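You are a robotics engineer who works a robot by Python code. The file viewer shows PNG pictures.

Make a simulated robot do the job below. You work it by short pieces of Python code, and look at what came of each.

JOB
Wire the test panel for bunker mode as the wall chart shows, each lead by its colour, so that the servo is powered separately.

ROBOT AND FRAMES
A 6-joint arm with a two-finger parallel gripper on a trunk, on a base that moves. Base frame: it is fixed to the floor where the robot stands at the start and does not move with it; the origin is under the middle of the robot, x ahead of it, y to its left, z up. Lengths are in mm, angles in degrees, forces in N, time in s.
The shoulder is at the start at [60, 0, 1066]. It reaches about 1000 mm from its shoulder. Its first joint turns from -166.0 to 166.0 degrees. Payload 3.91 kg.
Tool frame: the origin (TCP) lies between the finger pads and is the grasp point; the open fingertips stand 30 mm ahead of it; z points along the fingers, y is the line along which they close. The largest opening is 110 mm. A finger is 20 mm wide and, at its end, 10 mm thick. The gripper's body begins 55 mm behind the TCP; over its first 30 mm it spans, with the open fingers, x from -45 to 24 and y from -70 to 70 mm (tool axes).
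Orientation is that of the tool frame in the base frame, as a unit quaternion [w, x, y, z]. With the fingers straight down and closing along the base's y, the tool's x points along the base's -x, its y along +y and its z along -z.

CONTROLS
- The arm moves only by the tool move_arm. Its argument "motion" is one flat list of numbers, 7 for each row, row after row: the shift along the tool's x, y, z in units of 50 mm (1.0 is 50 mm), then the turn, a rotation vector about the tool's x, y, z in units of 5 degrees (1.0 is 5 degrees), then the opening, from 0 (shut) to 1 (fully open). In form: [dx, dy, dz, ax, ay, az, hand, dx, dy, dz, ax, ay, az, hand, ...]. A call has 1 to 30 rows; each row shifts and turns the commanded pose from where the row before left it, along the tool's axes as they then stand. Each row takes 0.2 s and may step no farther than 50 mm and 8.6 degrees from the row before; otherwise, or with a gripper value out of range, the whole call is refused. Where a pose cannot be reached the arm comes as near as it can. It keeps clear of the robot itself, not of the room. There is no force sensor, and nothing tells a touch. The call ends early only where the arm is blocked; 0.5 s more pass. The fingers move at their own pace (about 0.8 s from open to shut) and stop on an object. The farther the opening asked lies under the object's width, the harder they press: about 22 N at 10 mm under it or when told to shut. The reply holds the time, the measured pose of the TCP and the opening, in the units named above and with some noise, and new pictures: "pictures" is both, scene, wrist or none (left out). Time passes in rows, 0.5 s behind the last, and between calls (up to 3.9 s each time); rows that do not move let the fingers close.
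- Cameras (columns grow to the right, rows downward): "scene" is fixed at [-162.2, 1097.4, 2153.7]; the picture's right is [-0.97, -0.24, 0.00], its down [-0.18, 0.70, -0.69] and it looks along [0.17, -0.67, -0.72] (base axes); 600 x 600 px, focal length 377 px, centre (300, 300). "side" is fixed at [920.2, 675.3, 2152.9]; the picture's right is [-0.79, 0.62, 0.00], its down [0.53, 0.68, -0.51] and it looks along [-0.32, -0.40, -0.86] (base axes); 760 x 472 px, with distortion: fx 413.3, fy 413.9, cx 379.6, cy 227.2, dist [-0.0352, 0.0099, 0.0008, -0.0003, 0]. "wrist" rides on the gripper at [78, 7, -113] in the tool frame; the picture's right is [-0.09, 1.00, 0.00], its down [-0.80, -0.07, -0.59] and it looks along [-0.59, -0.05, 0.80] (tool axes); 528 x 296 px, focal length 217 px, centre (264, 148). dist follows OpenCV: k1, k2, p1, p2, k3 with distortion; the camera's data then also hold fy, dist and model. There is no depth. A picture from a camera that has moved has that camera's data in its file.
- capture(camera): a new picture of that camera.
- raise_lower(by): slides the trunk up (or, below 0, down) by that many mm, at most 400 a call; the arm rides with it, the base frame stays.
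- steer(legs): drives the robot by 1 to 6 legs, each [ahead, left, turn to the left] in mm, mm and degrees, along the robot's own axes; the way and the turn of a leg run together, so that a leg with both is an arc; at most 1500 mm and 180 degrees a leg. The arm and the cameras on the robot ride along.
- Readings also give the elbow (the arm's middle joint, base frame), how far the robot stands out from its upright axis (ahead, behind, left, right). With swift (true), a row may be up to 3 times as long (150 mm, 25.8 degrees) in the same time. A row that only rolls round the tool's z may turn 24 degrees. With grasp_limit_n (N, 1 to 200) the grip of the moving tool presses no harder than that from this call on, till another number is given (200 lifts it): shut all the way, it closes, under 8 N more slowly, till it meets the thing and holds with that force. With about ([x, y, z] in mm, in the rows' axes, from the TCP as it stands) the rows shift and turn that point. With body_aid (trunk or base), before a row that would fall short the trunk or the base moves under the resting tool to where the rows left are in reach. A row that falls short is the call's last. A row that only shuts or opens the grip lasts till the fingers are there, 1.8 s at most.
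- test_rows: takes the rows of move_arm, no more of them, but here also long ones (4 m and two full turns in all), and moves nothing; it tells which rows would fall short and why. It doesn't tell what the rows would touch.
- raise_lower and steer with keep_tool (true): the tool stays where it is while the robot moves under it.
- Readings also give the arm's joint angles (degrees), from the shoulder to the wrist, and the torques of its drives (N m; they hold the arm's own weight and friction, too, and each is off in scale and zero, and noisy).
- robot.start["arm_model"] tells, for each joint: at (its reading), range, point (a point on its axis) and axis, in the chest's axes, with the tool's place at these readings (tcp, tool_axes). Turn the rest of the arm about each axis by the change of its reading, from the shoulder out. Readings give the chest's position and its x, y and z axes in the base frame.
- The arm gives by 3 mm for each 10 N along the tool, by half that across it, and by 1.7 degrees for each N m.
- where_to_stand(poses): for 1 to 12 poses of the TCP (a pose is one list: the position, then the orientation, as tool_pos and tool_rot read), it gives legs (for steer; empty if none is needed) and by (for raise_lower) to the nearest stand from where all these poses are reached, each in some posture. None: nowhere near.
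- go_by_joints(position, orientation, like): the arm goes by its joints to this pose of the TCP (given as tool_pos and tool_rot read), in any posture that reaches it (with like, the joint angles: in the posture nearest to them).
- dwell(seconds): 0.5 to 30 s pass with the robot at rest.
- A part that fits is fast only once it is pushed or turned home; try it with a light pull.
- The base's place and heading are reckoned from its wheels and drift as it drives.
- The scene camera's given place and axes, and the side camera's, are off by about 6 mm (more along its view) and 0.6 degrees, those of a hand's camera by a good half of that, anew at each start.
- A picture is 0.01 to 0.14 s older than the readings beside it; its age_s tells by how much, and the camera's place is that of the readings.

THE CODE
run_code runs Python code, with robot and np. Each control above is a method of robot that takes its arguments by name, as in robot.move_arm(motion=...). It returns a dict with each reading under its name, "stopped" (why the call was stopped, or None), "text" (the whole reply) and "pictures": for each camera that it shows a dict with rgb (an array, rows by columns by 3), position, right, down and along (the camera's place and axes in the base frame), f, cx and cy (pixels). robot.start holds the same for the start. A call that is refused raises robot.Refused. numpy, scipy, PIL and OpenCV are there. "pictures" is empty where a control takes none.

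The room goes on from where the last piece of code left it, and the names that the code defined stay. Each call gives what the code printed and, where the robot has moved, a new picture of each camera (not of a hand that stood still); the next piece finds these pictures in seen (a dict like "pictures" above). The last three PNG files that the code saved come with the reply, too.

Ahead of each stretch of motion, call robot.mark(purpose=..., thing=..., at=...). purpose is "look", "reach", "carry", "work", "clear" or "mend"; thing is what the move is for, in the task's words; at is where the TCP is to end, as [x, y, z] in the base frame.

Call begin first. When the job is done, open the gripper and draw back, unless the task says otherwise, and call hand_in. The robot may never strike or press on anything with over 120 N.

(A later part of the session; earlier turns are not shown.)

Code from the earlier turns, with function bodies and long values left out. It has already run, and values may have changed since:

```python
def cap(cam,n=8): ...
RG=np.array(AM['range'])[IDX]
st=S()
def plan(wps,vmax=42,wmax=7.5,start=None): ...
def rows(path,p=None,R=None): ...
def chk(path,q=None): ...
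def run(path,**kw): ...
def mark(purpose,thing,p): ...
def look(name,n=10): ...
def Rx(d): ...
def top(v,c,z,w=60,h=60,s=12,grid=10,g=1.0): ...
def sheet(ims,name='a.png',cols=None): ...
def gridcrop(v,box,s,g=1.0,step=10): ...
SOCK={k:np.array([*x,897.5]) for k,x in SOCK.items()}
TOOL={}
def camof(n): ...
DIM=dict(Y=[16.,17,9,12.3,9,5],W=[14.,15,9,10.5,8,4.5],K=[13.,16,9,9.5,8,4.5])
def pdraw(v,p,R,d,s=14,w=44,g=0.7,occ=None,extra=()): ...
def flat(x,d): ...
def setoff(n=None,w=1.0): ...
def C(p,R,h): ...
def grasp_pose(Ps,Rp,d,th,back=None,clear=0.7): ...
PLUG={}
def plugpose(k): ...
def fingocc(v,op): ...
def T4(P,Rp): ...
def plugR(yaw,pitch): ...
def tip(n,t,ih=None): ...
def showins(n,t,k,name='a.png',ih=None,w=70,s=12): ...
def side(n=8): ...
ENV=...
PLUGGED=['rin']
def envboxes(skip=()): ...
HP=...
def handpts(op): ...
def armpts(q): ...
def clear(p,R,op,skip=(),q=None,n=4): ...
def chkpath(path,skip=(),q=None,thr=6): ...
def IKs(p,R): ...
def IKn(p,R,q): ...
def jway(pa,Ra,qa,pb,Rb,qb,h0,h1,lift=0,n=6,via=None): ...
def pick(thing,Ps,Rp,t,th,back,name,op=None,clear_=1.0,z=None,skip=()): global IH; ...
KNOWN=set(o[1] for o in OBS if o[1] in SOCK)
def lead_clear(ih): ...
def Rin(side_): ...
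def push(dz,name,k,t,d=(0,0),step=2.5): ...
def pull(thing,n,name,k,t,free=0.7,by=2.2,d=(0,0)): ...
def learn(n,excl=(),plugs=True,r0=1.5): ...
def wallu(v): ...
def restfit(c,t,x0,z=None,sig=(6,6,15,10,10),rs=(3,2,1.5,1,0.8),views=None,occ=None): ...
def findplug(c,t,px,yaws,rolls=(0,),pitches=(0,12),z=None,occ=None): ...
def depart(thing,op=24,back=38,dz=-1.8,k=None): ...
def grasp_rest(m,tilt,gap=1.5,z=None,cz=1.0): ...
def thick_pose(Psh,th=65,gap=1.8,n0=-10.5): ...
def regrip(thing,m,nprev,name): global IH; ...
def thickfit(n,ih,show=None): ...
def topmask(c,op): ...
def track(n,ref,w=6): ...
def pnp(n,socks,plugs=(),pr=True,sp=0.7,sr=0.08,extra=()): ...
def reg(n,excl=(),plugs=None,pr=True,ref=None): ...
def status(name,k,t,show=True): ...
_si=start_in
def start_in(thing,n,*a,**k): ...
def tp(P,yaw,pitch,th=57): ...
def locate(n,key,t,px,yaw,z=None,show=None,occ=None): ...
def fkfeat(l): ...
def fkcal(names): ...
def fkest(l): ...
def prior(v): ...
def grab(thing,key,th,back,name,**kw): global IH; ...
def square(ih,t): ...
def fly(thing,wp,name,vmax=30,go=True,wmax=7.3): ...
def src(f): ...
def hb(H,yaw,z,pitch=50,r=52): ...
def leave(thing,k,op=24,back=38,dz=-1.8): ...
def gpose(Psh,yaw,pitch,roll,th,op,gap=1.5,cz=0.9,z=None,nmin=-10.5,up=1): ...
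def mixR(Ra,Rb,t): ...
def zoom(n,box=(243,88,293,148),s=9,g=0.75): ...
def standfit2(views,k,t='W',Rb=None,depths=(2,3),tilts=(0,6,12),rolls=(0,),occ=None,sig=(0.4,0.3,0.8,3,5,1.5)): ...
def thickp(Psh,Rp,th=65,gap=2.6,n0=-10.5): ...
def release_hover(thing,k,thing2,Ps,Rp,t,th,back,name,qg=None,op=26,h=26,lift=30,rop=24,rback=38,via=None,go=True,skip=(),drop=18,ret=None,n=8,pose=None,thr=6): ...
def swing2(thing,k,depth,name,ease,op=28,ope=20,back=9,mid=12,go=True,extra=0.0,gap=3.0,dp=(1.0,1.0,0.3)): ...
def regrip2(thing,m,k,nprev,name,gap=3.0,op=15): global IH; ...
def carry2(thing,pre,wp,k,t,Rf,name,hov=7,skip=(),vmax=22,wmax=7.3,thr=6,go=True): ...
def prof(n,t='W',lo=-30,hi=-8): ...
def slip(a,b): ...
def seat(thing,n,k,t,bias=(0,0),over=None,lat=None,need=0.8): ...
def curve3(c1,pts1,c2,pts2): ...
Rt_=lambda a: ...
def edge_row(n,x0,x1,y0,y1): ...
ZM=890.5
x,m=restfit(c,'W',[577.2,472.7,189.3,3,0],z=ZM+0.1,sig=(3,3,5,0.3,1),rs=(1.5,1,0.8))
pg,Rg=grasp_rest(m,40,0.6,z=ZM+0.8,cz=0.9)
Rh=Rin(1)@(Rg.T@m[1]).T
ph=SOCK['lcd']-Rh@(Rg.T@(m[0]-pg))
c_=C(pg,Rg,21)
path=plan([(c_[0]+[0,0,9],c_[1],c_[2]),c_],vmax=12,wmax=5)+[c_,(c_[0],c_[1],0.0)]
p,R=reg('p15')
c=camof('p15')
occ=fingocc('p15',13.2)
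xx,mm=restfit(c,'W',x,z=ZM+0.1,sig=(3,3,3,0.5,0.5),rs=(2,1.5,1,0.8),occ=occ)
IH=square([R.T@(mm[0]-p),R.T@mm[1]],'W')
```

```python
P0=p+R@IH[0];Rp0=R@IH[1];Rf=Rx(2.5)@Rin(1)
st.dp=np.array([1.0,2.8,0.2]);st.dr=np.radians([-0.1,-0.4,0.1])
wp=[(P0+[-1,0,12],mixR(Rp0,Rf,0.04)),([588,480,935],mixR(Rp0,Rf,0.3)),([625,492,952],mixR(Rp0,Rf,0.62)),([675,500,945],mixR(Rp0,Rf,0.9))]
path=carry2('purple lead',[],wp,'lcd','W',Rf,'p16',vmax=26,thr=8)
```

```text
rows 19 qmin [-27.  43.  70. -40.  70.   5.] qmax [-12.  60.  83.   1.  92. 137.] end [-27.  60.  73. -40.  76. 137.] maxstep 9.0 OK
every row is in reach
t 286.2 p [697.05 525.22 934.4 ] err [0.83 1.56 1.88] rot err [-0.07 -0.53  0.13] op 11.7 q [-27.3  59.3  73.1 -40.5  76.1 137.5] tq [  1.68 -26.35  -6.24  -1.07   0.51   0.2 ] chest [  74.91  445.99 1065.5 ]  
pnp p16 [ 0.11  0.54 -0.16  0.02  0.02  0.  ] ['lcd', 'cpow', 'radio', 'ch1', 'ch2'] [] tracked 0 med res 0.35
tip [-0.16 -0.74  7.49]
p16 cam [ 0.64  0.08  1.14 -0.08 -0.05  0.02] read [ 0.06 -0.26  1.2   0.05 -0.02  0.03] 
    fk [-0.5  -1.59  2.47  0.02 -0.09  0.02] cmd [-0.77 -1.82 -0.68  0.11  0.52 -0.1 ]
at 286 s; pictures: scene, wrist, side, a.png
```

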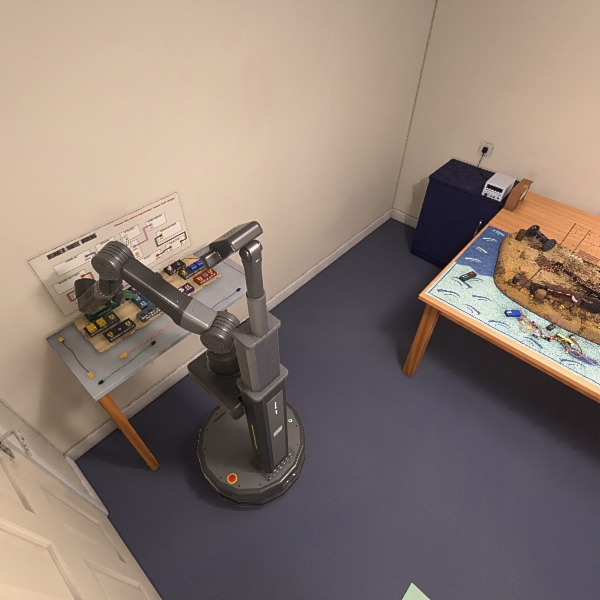

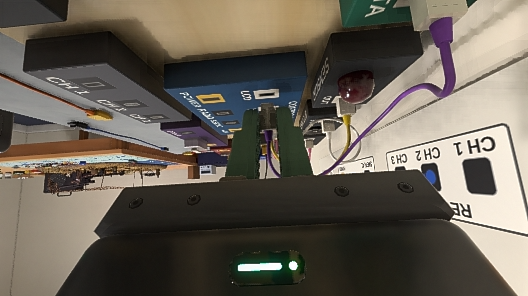

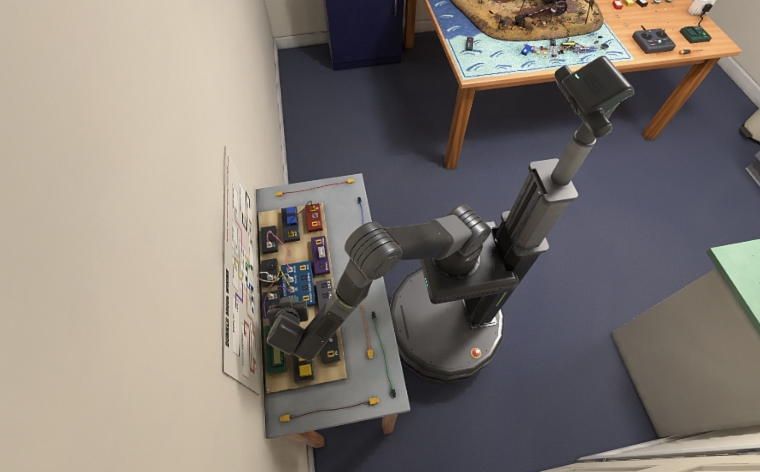

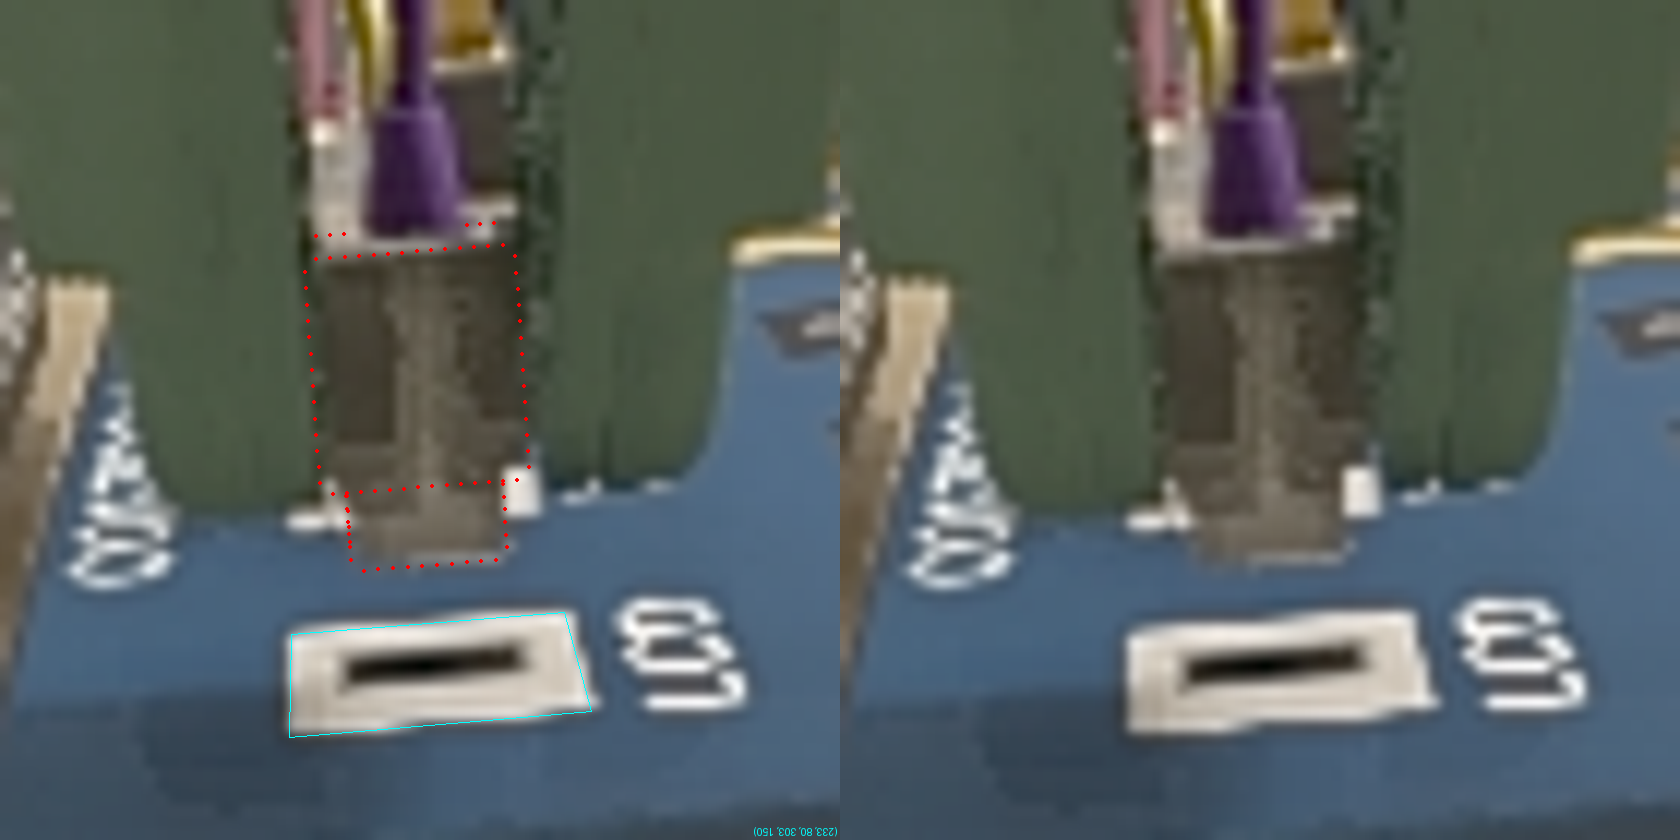

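```python
def seat(thing,n,k,t,bias=(0,0),need=2.3,over=None,lat=None,by=None):
    L=DIM[t][4];p,R=TOOL[n];free=(p-st.p)[2];st.free=free
    e=start_in(thing,n,k,t,n+'a',bias,depth=3.8);s_=slip(n,n+'a');print('plug in hand',s_)
    if abs(s_[0])>1.0:print('SLIPPED?');return False
    if e[2]>-need:print('NOT IN');return False
    p,R=TOOL[n+'a'];lag=(p-st.p)[2]-free;over=over or (6.5 if t=='Y' else 6.0)
    zt=st.R[:2,2]/np.linalg.norm(st.R[:2,2]);d=0.5*zt if lat is None else lat
    e=push(L+e[2]+over-lag,n+'b',k,t,d=d);s_=slip(n+'a',n+'b');print('plug in hand',s_)
    if e[2]>-L+0.35 or abs(s_[0])>0.8:print('NOT HOME');return False
    e2=pull(thing,n+'b',n+'c',k,t,free=free,by=by or (1.8 if t=='Y' else 1.4),d=-np.array(d))
    if e2[2]<-L+0.45 and e2[2]<e[2]+0.5:PLUGGED.append(k);print('HOME');st.ref=None;return True
    print('LOOSE?');return False
import inspect
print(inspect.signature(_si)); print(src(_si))
print(seat('purple lead','p16','lcd','W'))
```

```text
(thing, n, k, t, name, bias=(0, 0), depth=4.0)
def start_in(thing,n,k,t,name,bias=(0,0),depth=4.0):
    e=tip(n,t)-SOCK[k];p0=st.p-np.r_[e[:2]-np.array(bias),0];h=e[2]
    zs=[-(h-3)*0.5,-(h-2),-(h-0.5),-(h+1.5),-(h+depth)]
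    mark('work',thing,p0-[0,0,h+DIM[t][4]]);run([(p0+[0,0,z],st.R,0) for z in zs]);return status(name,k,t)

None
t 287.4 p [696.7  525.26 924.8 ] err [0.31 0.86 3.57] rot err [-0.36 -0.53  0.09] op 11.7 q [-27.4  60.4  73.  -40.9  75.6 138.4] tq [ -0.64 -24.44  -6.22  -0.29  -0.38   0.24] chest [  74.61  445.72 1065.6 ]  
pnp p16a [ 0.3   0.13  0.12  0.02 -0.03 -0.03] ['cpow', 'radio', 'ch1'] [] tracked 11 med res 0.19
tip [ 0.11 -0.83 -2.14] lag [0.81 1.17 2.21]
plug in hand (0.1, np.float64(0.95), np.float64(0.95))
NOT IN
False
at 287 s; pictures: scene, wrist, side, a.png
```

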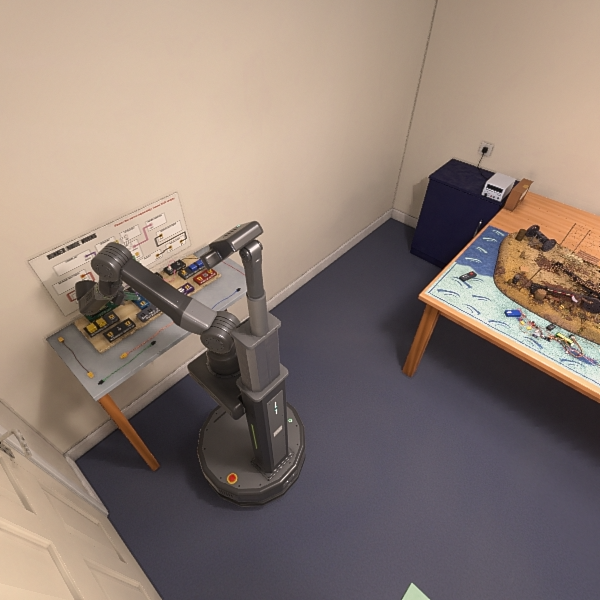

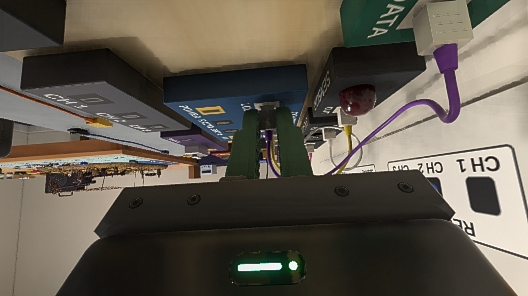

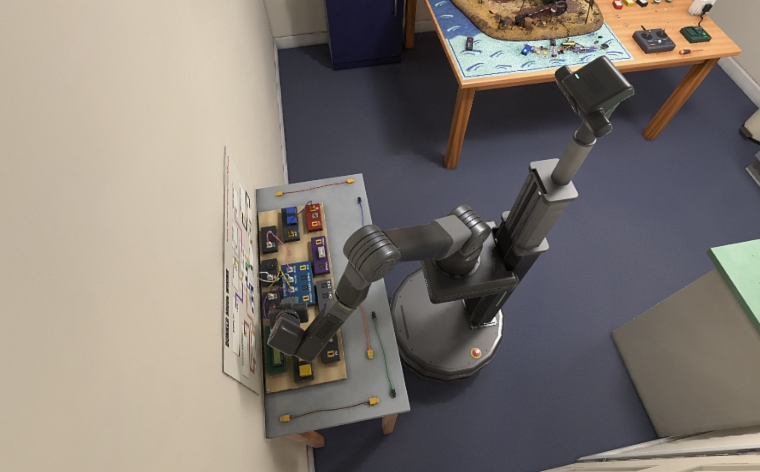

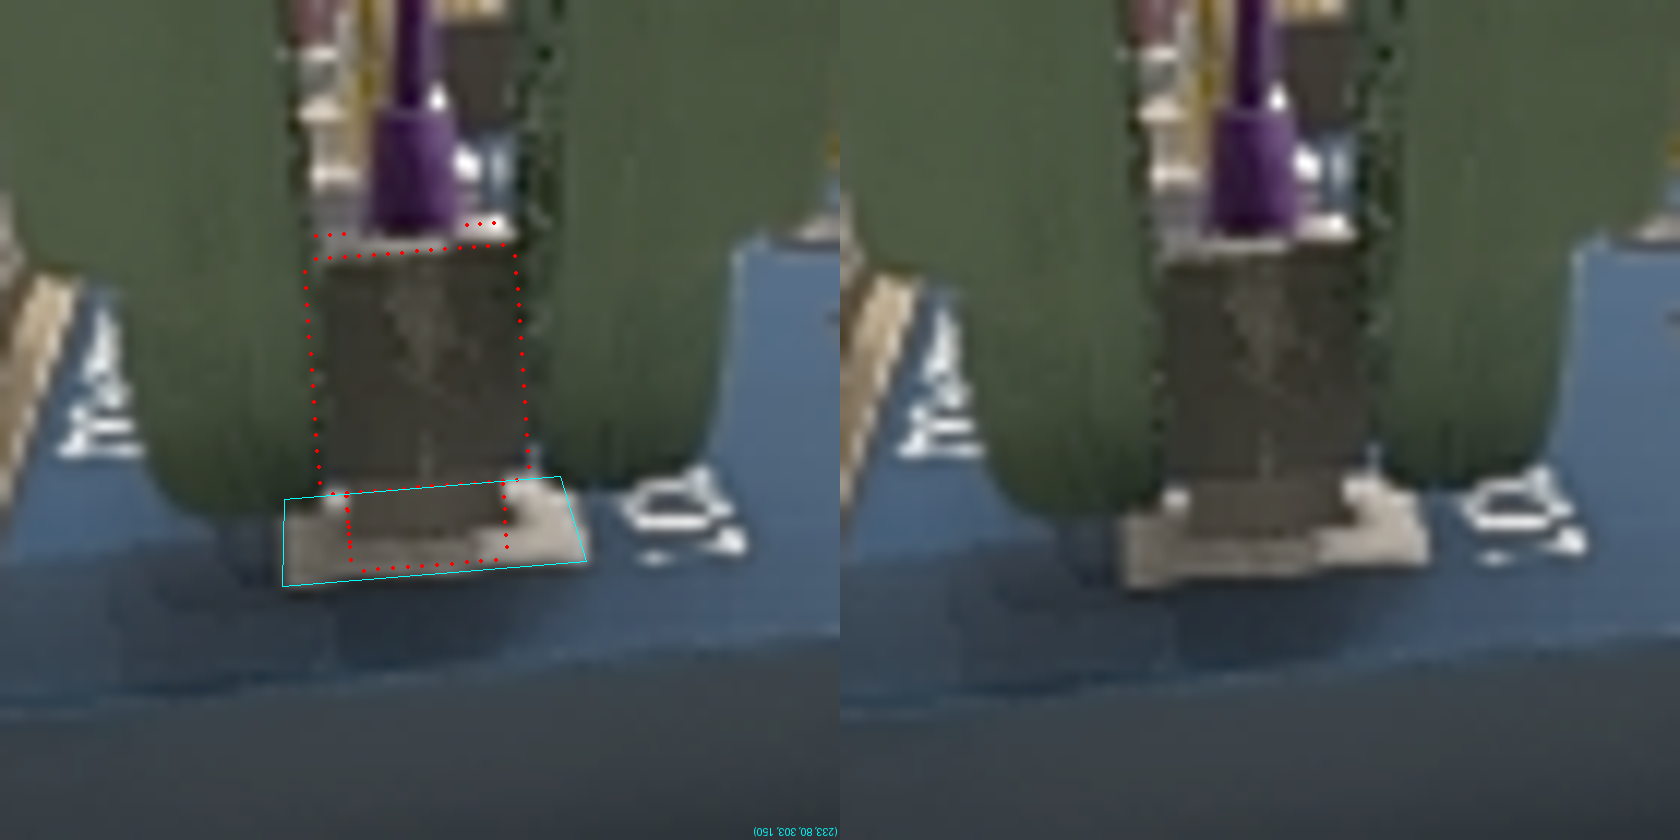

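```python
L=DIM['W'][4];e=tip('p16a','W')-SOCK['lcd'];p,R=TOOL['p16a'];lag=(p-st.p)[2]-st.free;print(st.free,lag)
zt=st.R[:2,2]/np.linalg.norm(st.R[:2,2]);d=0.5*zt;print(d)
e=push(L+e[2]+6.0-lag,'p16b','lcd','W',d=d);print(slip('p16a','p16b'))
```

```text
0.6787572853617121 1.5279946852975854
[-0.01 -0.5 ]
t 288.5 p [696.78 525.3  919.8 ] err [0.41 1.41 6.6 ] rot err [-0.78 -0.52  0.15] op 11.7 q [-27.4  61.1  72.6 -41.1  75.7 138.5] tq [ -0.27 -18.67  -4.02   0.84  -1.87   0.29] chest [  73.16  446.31 1065.  ]  
pnp p16b [-0.36  0.5  -0.09  0.02 -0.02 -0.02] ['cpow', 'ch1', 'ch2', 'ch3'] [] tracked 8 med res 0.38
tip [ 0.4  -0.64 -6.35] lag [1.19 2.07 5.89]
(-0.1, np.float64(0.97), np.float64(0.96))
at 289 s; pictures: scene, wrist, side, a.png
```

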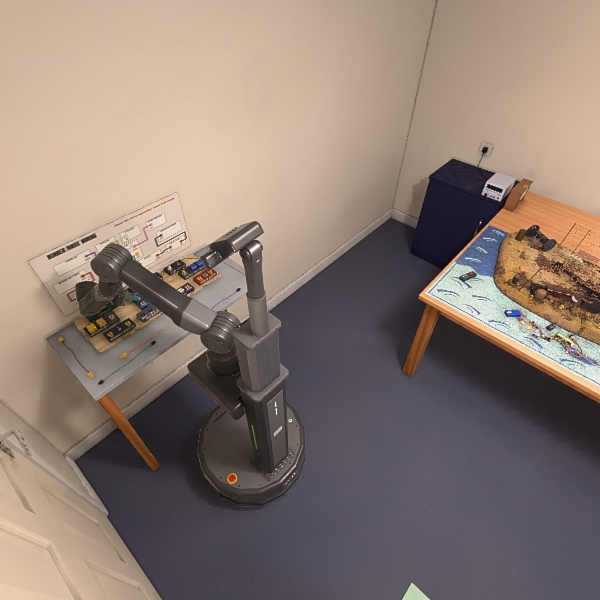

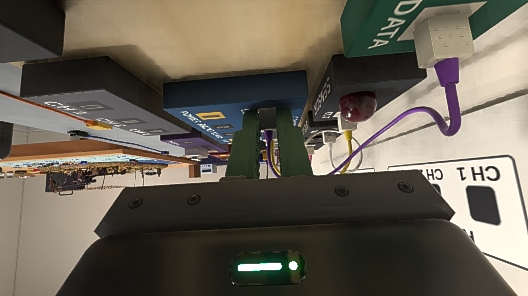

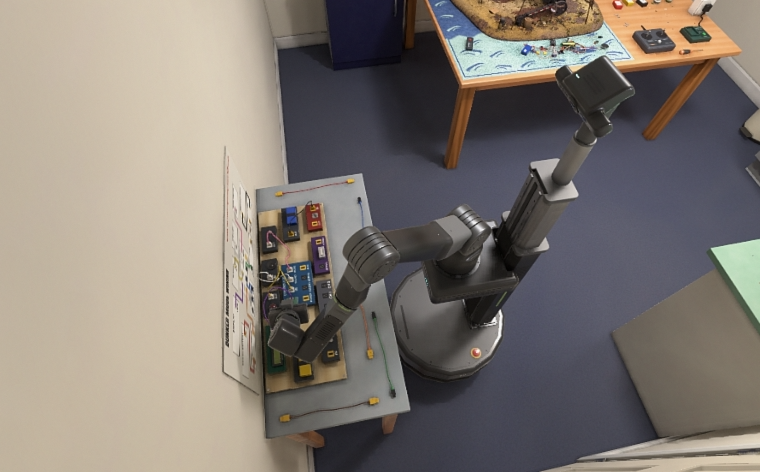

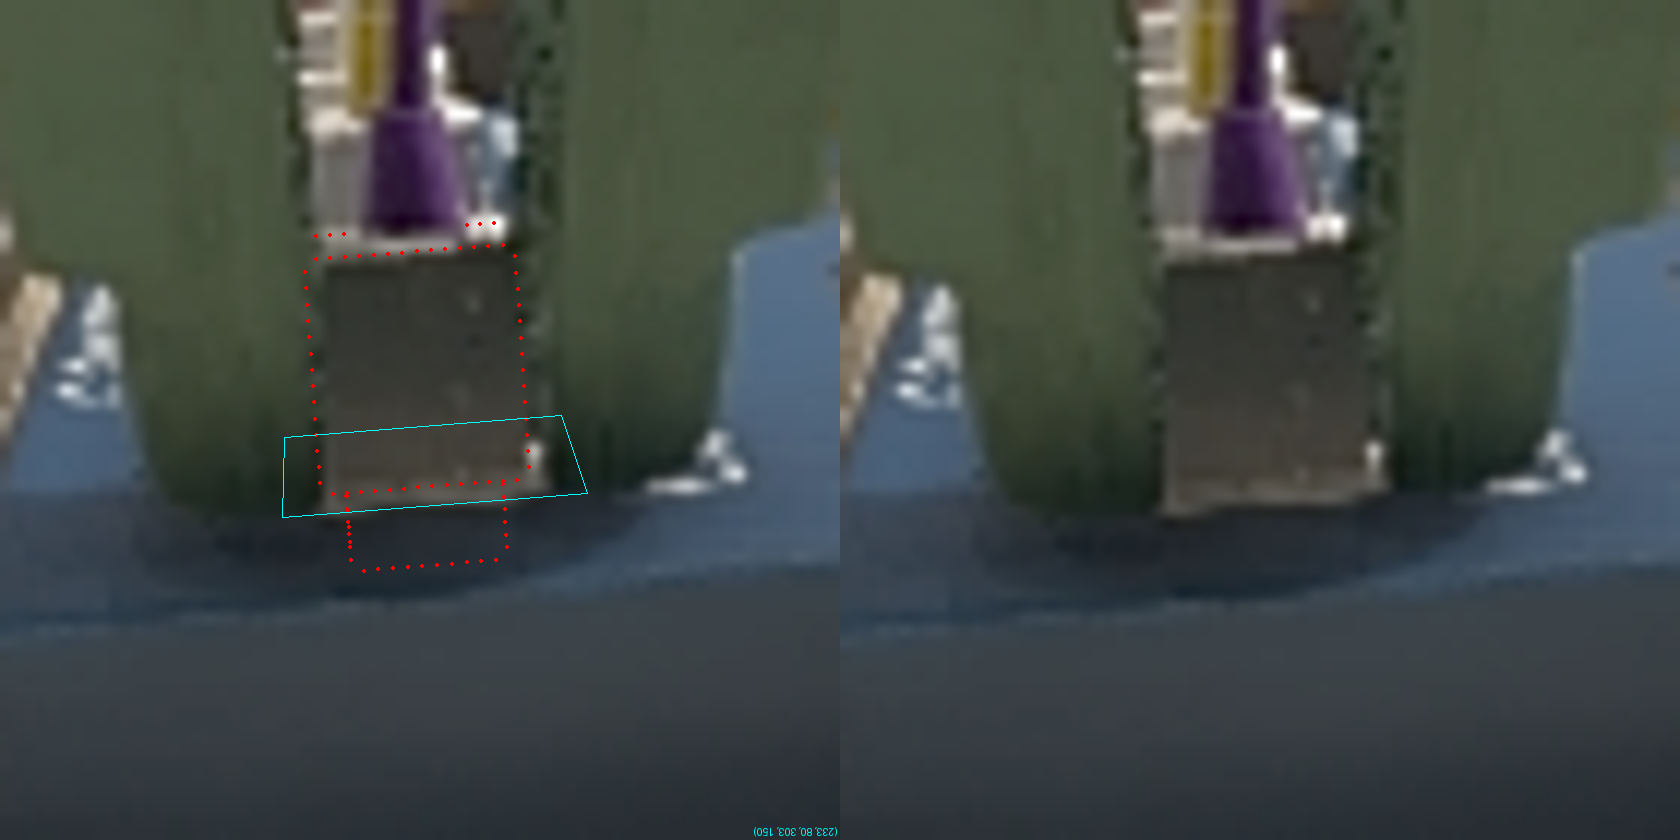

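```python
e2=pull('purple lead','p16b','p16c','lcd','W',free=st.free,by=1.4,d=-np.array(d));showins('p16c','W','lcd')
```

```text
t 289.1 p [696.79 525.08 920.  ] err [0.4  0.69 0.2 ] rot err [-0.34 -0.29 -0.01] op 11.7 q [-27.4  60.8  72.9 -40.7  75.5 138.3] tq [ -0.7  -28.38  -6.58  -1.02   0.34   0.13] chest [  73.43  446.45 1065.6 ]  
pnp p16c [ 0.68  0.37  0.35  0.01 -0.05 -0.06] ['cpow', 'radio', 'ch1'] [] tracked 6 med res 0.31
tip [ 0.3  -0.55 -6.47] lag [ 1.21  1.42 -0.67]
panel (array([-0.12, -0.12]), 1.0) plug (array([0.  , 0.12]), 0.96)
at 289 s; pictures: scene, wrist, side, a.png
```

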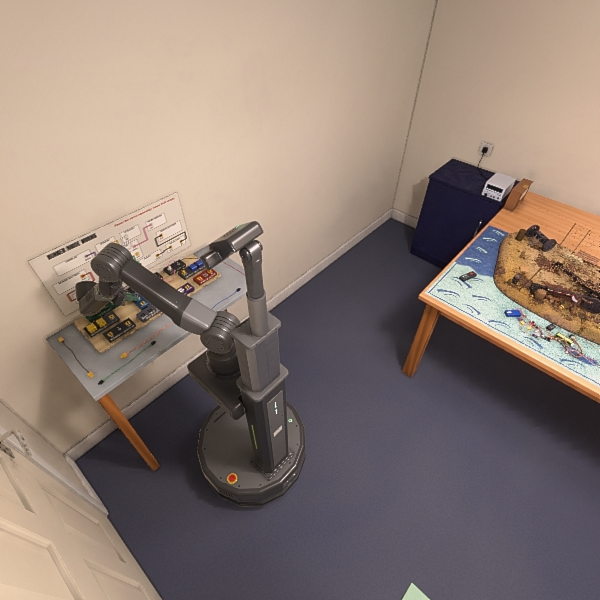

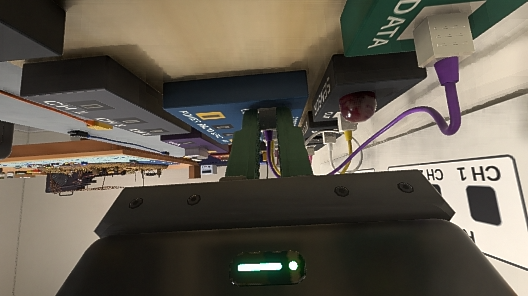

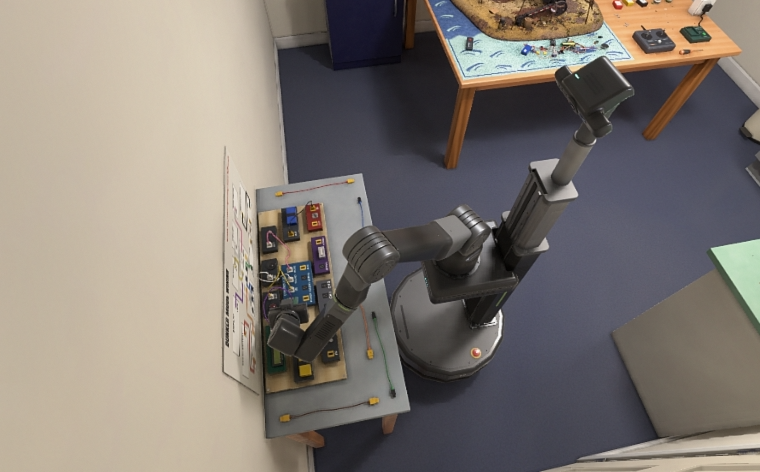

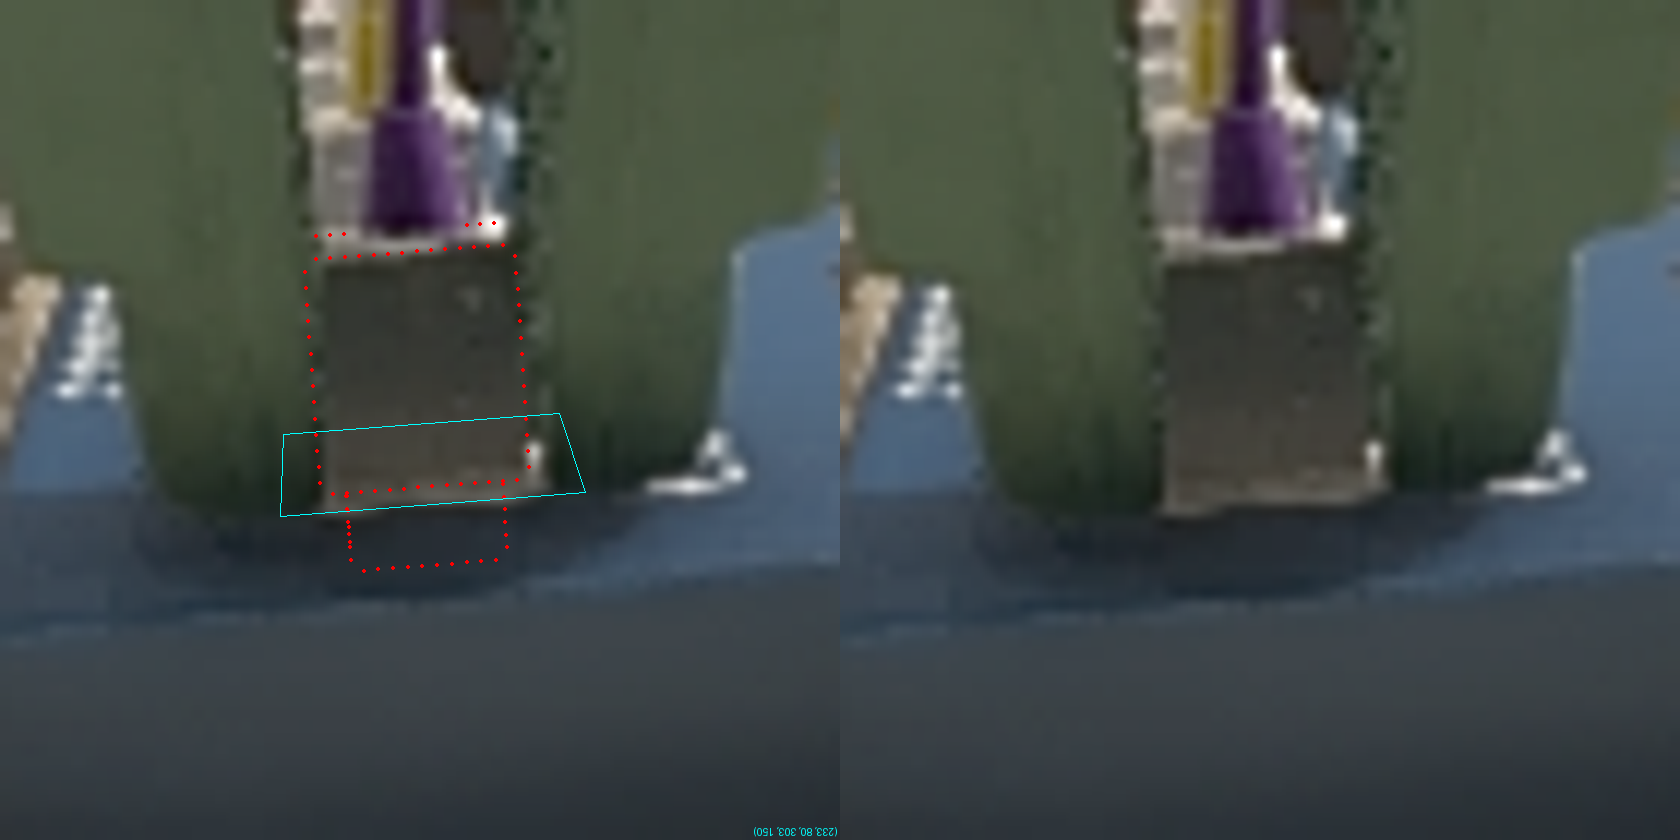

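```python
PLUGGED.append('lcd');st.ref=None
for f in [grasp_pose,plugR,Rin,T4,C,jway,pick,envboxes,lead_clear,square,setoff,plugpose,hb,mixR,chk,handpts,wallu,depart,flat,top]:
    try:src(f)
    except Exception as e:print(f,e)
print({k:(np.round(v[0]),np.round(v[1])) for k,v in ENV.items()})
print({k:(v[0],np.round(v[1],1)) for k,v in PLUG.items()})
print({k:np.round(v,1) for k,v in SOCK.items()})
```

```text
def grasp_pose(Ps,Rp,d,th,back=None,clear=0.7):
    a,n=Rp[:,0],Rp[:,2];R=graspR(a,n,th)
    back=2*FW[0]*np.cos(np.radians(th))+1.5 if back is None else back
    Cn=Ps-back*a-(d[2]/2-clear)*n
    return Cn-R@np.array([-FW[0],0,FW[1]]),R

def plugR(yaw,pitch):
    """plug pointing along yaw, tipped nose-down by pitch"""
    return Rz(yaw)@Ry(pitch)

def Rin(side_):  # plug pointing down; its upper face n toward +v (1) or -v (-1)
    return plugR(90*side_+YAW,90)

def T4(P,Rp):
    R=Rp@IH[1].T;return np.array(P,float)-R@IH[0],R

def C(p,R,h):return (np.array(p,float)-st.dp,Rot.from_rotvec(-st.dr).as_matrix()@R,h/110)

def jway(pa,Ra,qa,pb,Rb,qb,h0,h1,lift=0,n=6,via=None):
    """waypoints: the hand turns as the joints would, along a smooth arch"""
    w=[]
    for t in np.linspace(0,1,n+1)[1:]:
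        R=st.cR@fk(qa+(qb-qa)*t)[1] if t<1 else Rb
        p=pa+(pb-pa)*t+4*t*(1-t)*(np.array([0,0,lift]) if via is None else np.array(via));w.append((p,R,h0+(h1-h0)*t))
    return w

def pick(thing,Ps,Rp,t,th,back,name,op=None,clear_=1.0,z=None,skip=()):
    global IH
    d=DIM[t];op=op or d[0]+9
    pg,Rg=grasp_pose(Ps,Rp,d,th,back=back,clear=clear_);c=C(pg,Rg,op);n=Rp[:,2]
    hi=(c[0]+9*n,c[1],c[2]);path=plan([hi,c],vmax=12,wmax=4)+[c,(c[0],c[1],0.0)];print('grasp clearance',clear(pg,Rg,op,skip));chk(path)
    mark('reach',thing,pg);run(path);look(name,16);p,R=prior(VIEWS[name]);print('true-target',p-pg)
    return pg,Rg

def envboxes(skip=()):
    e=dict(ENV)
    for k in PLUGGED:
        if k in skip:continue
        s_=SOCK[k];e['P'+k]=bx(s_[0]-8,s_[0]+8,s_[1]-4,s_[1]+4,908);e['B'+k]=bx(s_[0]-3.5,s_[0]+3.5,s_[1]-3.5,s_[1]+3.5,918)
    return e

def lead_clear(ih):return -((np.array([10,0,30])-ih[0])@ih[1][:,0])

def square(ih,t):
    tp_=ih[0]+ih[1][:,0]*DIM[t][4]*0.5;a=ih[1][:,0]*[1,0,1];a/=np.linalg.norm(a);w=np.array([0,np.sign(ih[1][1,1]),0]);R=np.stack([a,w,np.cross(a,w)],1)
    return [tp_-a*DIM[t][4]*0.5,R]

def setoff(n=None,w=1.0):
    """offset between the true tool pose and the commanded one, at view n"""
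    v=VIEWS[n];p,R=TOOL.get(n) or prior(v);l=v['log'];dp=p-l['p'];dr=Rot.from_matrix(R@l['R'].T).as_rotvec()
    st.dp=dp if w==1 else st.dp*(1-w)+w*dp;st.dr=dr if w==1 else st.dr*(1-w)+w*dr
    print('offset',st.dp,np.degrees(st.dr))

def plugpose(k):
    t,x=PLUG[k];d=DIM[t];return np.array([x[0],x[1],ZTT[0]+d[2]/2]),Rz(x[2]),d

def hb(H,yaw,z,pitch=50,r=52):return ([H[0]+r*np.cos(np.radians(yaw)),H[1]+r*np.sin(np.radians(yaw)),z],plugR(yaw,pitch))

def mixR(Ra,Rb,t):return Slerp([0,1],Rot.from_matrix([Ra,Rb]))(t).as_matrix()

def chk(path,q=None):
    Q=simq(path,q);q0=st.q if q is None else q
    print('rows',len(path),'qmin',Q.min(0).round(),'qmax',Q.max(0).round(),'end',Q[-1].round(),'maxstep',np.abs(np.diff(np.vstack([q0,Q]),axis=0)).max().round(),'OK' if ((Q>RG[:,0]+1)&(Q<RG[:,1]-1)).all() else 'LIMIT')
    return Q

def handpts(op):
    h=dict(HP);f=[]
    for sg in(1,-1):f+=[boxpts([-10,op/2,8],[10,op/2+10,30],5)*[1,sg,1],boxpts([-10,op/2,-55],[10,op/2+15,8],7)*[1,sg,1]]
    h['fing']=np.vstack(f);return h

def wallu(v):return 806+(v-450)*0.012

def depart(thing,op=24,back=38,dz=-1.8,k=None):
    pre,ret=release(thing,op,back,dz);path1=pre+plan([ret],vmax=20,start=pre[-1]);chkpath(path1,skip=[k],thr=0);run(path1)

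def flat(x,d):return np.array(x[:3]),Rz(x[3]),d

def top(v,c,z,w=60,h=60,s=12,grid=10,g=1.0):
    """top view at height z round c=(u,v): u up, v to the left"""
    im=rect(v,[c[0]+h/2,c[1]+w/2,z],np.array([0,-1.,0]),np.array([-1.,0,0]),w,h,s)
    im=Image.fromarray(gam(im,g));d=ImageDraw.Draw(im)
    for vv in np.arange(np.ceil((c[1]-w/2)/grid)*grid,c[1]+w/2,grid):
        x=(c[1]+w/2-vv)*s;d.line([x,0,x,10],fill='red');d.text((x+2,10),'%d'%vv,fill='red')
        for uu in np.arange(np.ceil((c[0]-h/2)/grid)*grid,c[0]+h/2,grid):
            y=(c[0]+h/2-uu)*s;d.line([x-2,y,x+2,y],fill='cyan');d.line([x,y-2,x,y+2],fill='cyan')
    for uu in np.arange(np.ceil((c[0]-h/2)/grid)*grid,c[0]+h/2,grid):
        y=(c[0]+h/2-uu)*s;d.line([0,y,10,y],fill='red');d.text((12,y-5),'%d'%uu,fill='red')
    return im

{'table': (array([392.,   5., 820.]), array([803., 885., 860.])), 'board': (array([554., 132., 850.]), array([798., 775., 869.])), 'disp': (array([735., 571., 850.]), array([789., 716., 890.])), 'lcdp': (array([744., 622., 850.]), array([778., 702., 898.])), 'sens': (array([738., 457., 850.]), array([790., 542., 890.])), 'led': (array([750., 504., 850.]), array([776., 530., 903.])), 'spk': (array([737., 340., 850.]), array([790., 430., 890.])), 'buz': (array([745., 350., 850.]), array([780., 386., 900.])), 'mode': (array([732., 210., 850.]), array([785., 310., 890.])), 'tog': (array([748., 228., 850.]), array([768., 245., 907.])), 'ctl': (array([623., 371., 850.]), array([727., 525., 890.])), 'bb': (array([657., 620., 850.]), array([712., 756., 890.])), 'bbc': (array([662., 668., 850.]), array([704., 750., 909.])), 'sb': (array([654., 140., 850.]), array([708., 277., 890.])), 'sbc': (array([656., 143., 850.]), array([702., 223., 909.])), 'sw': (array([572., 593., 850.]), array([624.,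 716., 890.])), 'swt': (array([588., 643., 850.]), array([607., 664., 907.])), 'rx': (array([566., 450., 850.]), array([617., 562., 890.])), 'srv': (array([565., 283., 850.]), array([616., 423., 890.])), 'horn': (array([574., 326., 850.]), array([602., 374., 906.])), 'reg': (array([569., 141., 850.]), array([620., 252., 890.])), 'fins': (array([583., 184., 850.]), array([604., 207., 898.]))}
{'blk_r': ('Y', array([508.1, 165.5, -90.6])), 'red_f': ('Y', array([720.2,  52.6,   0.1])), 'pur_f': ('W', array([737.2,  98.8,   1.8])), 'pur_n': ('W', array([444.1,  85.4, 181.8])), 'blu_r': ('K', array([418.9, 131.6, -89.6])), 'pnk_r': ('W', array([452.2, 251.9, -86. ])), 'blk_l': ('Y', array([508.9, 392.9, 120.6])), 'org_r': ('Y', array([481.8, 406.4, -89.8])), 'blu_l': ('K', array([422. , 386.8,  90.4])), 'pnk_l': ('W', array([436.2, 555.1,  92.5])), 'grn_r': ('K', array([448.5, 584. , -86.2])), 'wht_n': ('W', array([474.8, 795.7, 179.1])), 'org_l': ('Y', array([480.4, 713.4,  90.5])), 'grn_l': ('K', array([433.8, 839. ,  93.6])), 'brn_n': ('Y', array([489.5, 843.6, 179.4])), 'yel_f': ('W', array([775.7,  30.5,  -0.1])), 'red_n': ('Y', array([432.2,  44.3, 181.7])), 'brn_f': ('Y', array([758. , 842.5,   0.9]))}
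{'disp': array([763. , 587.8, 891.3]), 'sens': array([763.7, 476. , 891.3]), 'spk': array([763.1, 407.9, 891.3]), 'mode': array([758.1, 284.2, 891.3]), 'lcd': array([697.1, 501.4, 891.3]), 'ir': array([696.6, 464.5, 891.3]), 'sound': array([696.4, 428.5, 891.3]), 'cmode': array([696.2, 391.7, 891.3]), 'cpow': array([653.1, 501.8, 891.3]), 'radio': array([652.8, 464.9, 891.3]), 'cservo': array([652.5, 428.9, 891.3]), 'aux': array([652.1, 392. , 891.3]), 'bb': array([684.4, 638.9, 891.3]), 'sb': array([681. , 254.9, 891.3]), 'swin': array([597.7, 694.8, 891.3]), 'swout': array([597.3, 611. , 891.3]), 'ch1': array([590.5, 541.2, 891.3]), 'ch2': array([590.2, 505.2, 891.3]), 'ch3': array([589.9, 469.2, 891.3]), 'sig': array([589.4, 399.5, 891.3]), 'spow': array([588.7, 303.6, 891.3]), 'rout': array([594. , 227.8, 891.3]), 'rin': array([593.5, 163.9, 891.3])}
at 289 s; pictures: none, as the robot has not moved
```

```python
print(RG);print({k:(v.min(0),v.max(0)) for k,v in HP.items()})
Ps,Rp,d=plugpose('brn_f')
print(st.dp,np.degrees(st.dr))
full=release_hover('purple lead','lcd','brown lead',Ps,Rp,'Y',55,13,'b1',go=False,op=28,lift=35)
for p,R,h in full:print(p.round(),R[:,2].round(2),R[:,0].round(2),round(h*110))
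im=side();print(type(im))
```

```text
[[-164.  164.]
 [ -84.  118.]
 [   2.  152.]
 [-164.  164.]
 [-115.  115.]
 [-172.  172.]]
{'body': (array([ -17.,  -59., -102.]), array([ 27.,  59., -55.])), 'motor': (array([ -45.,  -18., -102.]), array([-17.,  18., -55.])), 'cam': (array([  70.,  -11., -138.]), array([ 100.,   19., -106.])), 'wrist': (array([ -42.,  -42., -250.]), array([  42.,   42., -105.]))}
[1.  2.8 0.2] [-0.1 -0.4  0.1]
postures [array([ -42.,   62.,   82., -107.,   33.,  -43.]), array([-42.,  59.,  65., 103., -33., 101.])] grasp clearance [(0.8, 'fing', 'table'), (20.9, 'motor', 'table'), (29.1, 'body', 'bb'), (31.9, 'body', 'bbc')]
rows 25 qmin [-42.  45.  68. -40.   9. -46.] qmax [-23.  62.  89. 255.  80. 138.] end [-42.  62.  82. 253.  33. -43.] maxstep 53.0 LIMIT
  near (0, [(-0.7, 'fing', 'ctl')])
  near (1, [(-0.8, 'fing', 'ctl')])
[696. 524. 918.] [-0.02 -0.71 -0.71] [ 0.01  0.71 -0.71] 0
[696. 524. 918.] [-0.02 -0.71 -0.71] [ 0.01  0.71 -0.71] 24
[697. 536. 930.] [-0.02 -0.71 -0.71] [ 0.01  0.71 -0.71] 24
[697. 551. 945.] [-0.02 -0.71 -0.71] [ 0.01  0.71 -0.71] 24
[698. 559. 948.] [-0.02 -0.64 -0.76] [ 0.01  0.76 -0.65] 24
[699. 572. 953.] [-0.02 -0.53 -0.85] [ 0.01  0.85 -0.53] 24
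[700. 585. 958.] [-0.02 -0.41 -0.91] [ 0.01  0.91 -0.41] 24
[702. 598. 962.] [-0.01 -0.28 -0.96] [ 0.03  0.96 -0.28] 25
[703. 612. 965.] [ 0.01 -0.15 -0.99] [ 0.05  0.99 -0.15] 25
[704. 626. 968.] [ 0.03 -0.01 -1.  ] [ 0.08  1.   -0.01] 25
[706. 640. 970.] [ 0.07  0.11 -0.99] [0.11 0.99 0.12] 25
[707. 654. 972.] [ 0.12  0.23 -0.97] [0.15 0.96 0.25] 25
[708. 668. 972.] [ 0.18  0.33 -0.93] [0.19 0.91 0.37] 26
[710. 683. 972.] [ 0.25  0.42 -0.87] [0.23 0.85 0.47] 26
[711. 698. 972.] [ 0.33  0.49 -0.81] [0.26 0.78 0.57] 26
[713. 713. 971.] [ 0.42  0.52 -0.75] [0.3  0.7  0.65] 26
[714. 729. 968.] [ 0.5   0.53 -0.68] [0.33 0.61 0.72] 26
[716. 745. 966.] [ 0.59  0.51 -0.63] [0.37 0.52 0.77] 27
[718. 761. 961.] [ 0.67  0.47 -0.58] [0.41 0.42 0.81] 27
[719. 777. 957.] [ 0.73  0.4  -0.55] [0.44 0.33 0.83] 27
[721. 793. 951.] [ 0.78  0.32 -0.53] [0.48 0.24 0.84] 27
[722. 810. 945.] [ 0.82  0.22 -0.53] [0.51 0.16 0.85] 28
[724. 830. 939.] [ 0.82  0.11 -0.56] [0.55 0.08 0.83] 28
[725. 839. 930.] [ 0.82  0.02 -0.58] [0.58 0.01 0.82] 28
[725. 839. 912.] [ 0.82  0.01 -0.58] [0.58 0.01 0.82] 28
<class 'dict'>
at 289 s; pictures: none, as the robot has not moved
```

```python
def release_hover(thing,k,thing2,Ps,Rp,t,th,back,name,qg=None,op=26,h=26,lift=30,rop=24,rback=38,via=None,go=True,skip=(),drop=18,ret=None,n=8,pose=None,thr=6,dz=-1.2):
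    p0=st.p+[0,0,dz];z=st.R[:,2];pre=[(p0,st.R,0.0),(p0,st.R,rop/110)]
    ret=[(p0+np.array(d),st.R,rop/110) for d in (ret or [-rback*0.45*z,-rback*z])]
    pg,Rg=pose or grasp_pose(Ps,Rp,DIM[t],th,back=back);cb=C(pg+[0,0,h],Rg,op);s_=IKs(cb[0],cb[1])
    qb=min(s_,key=lambda q:np.abs(q-(st.q if qg is None else qg)).sum());print('postures',[q.round() for q in s_],'grasp clearance',clear(pg,Rg,op,q=qb))
    pa,Ra,ha=ret[-1];w=jway(pa,Ra,IKn(pa,Ra,st.q),cb[0]+[0,0,drop],cb[1],qb,ha,op/110,lift,n,via)
    path=plan(w+[cb],wmax=7.6,start=ret[-1]);full=pre+ret+path;chkpath(full,skip=list(skip)+[k],thr=thr)
    if go:
        tr=robot.test_rows(motion=rows(full[:30]))['text'];print(tr,len(full))
        if tr.startswith('every'):
            mark('clear',thing,ret[-1][0]);run(pre+ret);look(name+'r',8);mark('reach',thing2,cb[0]);run(path);look(name,16);reg(name)
    return full
def shw(full):
    for p,R,h in full:print(p.round(),R[:,2].round(2),R[:,0].round(2),round(h*110))
qA=np.array([-42,62,82,-107,33,-43.])
full=release_hover('purple lead','lcd','brown lead',Ps,Rp,'Y',55,13,'b1',go=False,op=28,lift=35,qg=qA);shw(full)
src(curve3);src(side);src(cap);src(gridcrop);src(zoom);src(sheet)
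```

```text
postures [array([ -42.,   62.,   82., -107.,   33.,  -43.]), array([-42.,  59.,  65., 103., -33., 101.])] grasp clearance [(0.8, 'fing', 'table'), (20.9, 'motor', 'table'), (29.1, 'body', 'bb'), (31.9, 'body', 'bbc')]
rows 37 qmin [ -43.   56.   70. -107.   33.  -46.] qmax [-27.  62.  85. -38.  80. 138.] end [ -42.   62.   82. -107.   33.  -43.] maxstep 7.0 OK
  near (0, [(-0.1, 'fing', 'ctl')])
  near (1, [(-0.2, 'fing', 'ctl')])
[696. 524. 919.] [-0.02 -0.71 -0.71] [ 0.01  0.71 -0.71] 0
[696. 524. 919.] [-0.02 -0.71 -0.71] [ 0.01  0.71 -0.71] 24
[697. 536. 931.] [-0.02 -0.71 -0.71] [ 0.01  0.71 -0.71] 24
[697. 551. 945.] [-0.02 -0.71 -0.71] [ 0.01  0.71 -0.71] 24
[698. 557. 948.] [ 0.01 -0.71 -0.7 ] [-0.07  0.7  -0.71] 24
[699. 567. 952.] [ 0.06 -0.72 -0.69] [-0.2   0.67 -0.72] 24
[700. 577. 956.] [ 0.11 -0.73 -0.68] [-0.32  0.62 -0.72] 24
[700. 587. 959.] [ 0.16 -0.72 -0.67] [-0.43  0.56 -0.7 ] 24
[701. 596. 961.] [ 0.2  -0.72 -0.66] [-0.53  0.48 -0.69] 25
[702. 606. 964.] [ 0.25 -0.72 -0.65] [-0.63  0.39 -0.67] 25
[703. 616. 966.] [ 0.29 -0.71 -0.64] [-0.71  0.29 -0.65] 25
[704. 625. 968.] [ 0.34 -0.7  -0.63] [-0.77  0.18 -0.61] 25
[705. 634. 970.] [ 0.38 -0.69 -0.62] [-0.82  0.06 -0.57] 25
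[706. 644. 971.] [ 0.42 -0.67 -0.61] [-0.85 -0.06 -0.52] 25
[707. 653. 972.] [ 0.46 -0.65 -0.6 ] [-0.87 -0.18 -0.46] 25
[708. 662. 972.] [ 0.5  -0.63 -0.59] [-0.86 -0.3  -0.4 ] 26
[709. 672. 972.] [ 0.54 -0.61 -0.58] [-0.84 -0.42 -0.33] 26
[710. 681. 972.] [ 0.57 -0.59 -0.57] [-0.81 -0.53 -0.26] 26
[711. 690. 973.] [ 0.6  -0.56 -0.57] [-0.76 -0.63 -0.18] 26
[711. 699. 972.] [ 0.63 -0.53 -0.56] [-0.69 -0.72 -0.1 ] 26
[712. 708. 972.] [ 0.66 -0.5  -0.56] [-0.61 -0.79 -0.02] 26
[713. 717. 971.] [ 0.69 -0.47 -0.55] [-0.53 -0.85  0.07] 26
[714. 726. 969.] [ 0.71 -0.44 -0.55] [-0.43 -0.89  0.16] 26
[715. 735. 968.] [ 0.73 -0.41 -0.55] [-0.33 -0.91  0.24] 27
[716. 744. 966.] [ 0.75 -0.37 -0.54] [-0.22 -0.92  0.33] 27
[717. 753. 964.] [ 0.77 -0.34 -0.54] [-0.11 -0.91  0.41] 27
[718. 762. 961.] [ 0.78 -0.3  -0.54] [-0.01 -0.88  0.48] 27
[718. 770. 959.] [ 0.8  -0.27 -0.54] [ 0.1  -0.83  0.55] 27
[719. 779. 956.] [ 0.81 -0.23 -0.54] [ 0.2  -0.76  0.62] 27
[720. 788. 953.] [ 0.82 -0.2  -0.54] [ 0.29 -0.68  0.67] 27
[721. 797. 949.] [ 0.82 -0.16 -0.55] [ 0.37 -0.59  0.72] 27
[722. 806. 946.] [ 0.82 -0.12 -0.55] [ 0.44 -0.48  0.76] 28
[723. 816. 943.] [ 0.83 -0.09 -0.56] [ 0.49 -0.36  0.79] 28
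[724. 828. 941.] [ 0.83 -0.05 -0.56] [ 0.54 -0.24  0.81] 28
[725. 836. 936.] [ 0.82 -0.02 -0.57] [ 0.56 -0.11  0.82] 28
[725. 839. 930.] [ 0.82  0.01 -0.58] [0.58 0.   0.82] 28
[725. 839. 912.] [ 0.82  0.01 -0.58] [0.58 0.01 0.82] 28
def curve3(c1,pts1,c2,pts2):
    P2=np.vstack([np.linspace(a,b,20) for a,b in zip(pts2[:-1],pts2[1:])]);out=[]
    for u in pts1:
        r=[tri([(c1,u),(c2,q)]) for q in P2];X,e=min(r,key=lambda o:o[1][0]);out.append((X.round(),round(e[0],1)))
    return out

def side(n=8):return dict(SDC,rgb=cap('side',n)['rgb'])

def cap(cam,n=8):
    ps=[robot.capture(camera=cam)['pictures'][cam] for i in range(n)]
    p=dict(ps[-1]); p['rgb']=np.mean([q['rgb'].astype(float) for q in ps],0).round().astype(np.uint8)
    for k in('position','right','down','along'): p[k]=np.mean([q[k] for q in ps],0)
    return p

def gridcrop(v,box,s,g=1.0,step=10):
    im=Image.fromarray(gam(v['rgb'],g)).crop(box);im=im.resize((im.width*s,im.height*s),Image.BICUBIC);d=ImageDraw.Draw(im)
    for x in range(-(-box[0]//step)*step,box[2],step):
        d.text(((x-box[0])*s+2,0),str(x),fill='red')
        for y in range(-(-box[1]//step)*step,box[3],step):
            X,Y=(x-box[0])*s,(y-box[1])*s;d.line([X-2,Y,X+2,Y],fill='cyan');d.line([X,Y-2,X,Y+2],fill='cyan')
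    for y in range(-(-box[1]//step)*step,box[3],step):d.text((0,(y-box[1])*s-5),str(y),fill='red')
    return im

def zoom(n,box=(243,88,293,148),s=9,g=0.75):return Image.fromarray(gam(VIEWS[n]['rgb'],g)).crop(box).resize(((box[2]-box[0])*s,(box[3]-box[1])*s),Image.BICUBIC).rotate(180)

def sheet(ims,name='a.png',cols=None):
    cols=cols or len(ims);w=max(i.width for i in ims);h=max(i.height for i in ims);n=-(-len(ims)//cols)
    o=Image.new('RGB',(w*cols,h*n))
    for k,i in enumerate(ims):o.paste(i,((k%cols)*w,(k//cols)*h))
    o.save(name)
at 289 s; pictures: none, as the robot has not moved
```

```python
Ps,Rp,d=plugpose('brn_n')
full=release_hover('purple lead','lcd','brown lead',Ps,Rp,'Y',55,13,'b1',go=False,op=28,lift=35,qg=np.array([-40,60,70,-20,100,40.]));shw(full)
pg,Rg=grasp_pose(Ps,Rp,d,55,back=13);q=IKn(pg,Rg,np.array([-40,60,70,-20,100,40.]));print(q,clear(pg,Rg,28,q=q,n=8),armpts(q).max(0))
```

```text
postures [array([-41.,  70.,  45.,  35., 109.,  39.]), array([ -31.,   72.,   53., -154., -105., -154.])] grasp clearance [(0.8, 'fing', 'table'), (20.9, 'motor', 'table'), (35.5, 'body', 'board'), (43.8, 'body', 'table')]
rows 22 qmin [-41.  58.  45. -40.  75.  39.] qmax [-27.  70.  73.  35. 110. 138.] end [-41.  70.  45.  35. 109.  39.] maxstep 7.0 OK
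  near (0, [(-0.1, 'fing', 'ctl')])
  near (1, [(-0.2, 'fing', 'ctl')])
[696. 524. 919.] [-0.02 -0.71 -0.71] [ 0.01  0.71 -0.71] 0
[696. 524. 919.] [-0.02 -0.71 -0.71] [ 0.01  0.71 -0.71] 24
[697. 536. 931.] [-0.02 -0.71 -0.71] [ 0.01  0.71 -0.71] 24
[697. 551. 945.] [-0.02 -0.71 -0.71] [ 0.01  0.71 -0.71] 24
[689. 564. 951.] [-0.06 -0.68 -0.73] [-0.06  0.73 -0.68] 24
[677. 585. 958.] [-0.13 -0.65 -0.75] [-0.16  0.76 -0.63] 24
[664. 605. 964.] [-0.19 -0.6  -0.78] [-0.26  0.79 -0.55] 25
[653. 624. 968.] [-0.25 -0.56 -0.79] [-0.35  0.81 -0.46] 25
[641. 643. 971.] [-0.31 -0.51 -0.8 ] [-0.43  0.83 -0.36] 25
[630. 661. 972.] [-0.37 -0.46 -0.81] [-0.5   0.83 -0.24] 26
[619. 679. 972.] [-0.42 -0.41 -0.81] [-0.56  0.82 -0.12] 26
[608. 697. 973.] [-0.48 -0.36 -0.8 ] [-0.61  0.79  0.  ] 26
[598. 714. 971.] [-0.52 -0.31 -0.79] [-0.64  0.75  0.13] 26
[587. 731. 969.] [-0.57 -0.26 -0.78] [-0.67  0.7   0.25] 26
[577. 748. 965.] [-0.61 -0.21 -0.76] [-0.68  0.63  0.37] 27
[567. 764. 961.] [-0.66 -0.17 -0.74] [-0.68  0.55  0.48] 27
[557. 780. 956.] [-0.69 -0.13 -0.71] [-0.68  0.45  0.58] 27
[548. 796. 950.] [-0.73 -0.09 -0.68] [-0.66  0.35  0.67] 27
[537. 813. 944.] [-0.76 -0.05 -0.64] [-0.63  0.24  0.74] 28
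[525. 832. 939.] [-0.8  -0.01 -0.61] [-0.6   0.12  0.79] 28
[520. 840. 930.] [-0.82  0.01 -0.57] [-0.57  0.01  0.82] 28
[520. 840. 912.] [-0.82  0.01 -0.57] [-0.57  0.01  0.82] 28
[-41.04  72.81  43.57  34.07 107.59  37.71] [(0.8, 'fing', 'table'), (20.9, 'motor', 'table'), (35.5, 'body', 'board'), (43.8, 'body', 'table'), (45.2, 'fing', 'board'), (48.3, 'arm', 'panel'), (50.9, 'motor', 'board'), (52.0, 'wrist', 'table')] [ 697.51  897.93 1144.76]
at 289 s; pictures: none, as the robot has not moved
```

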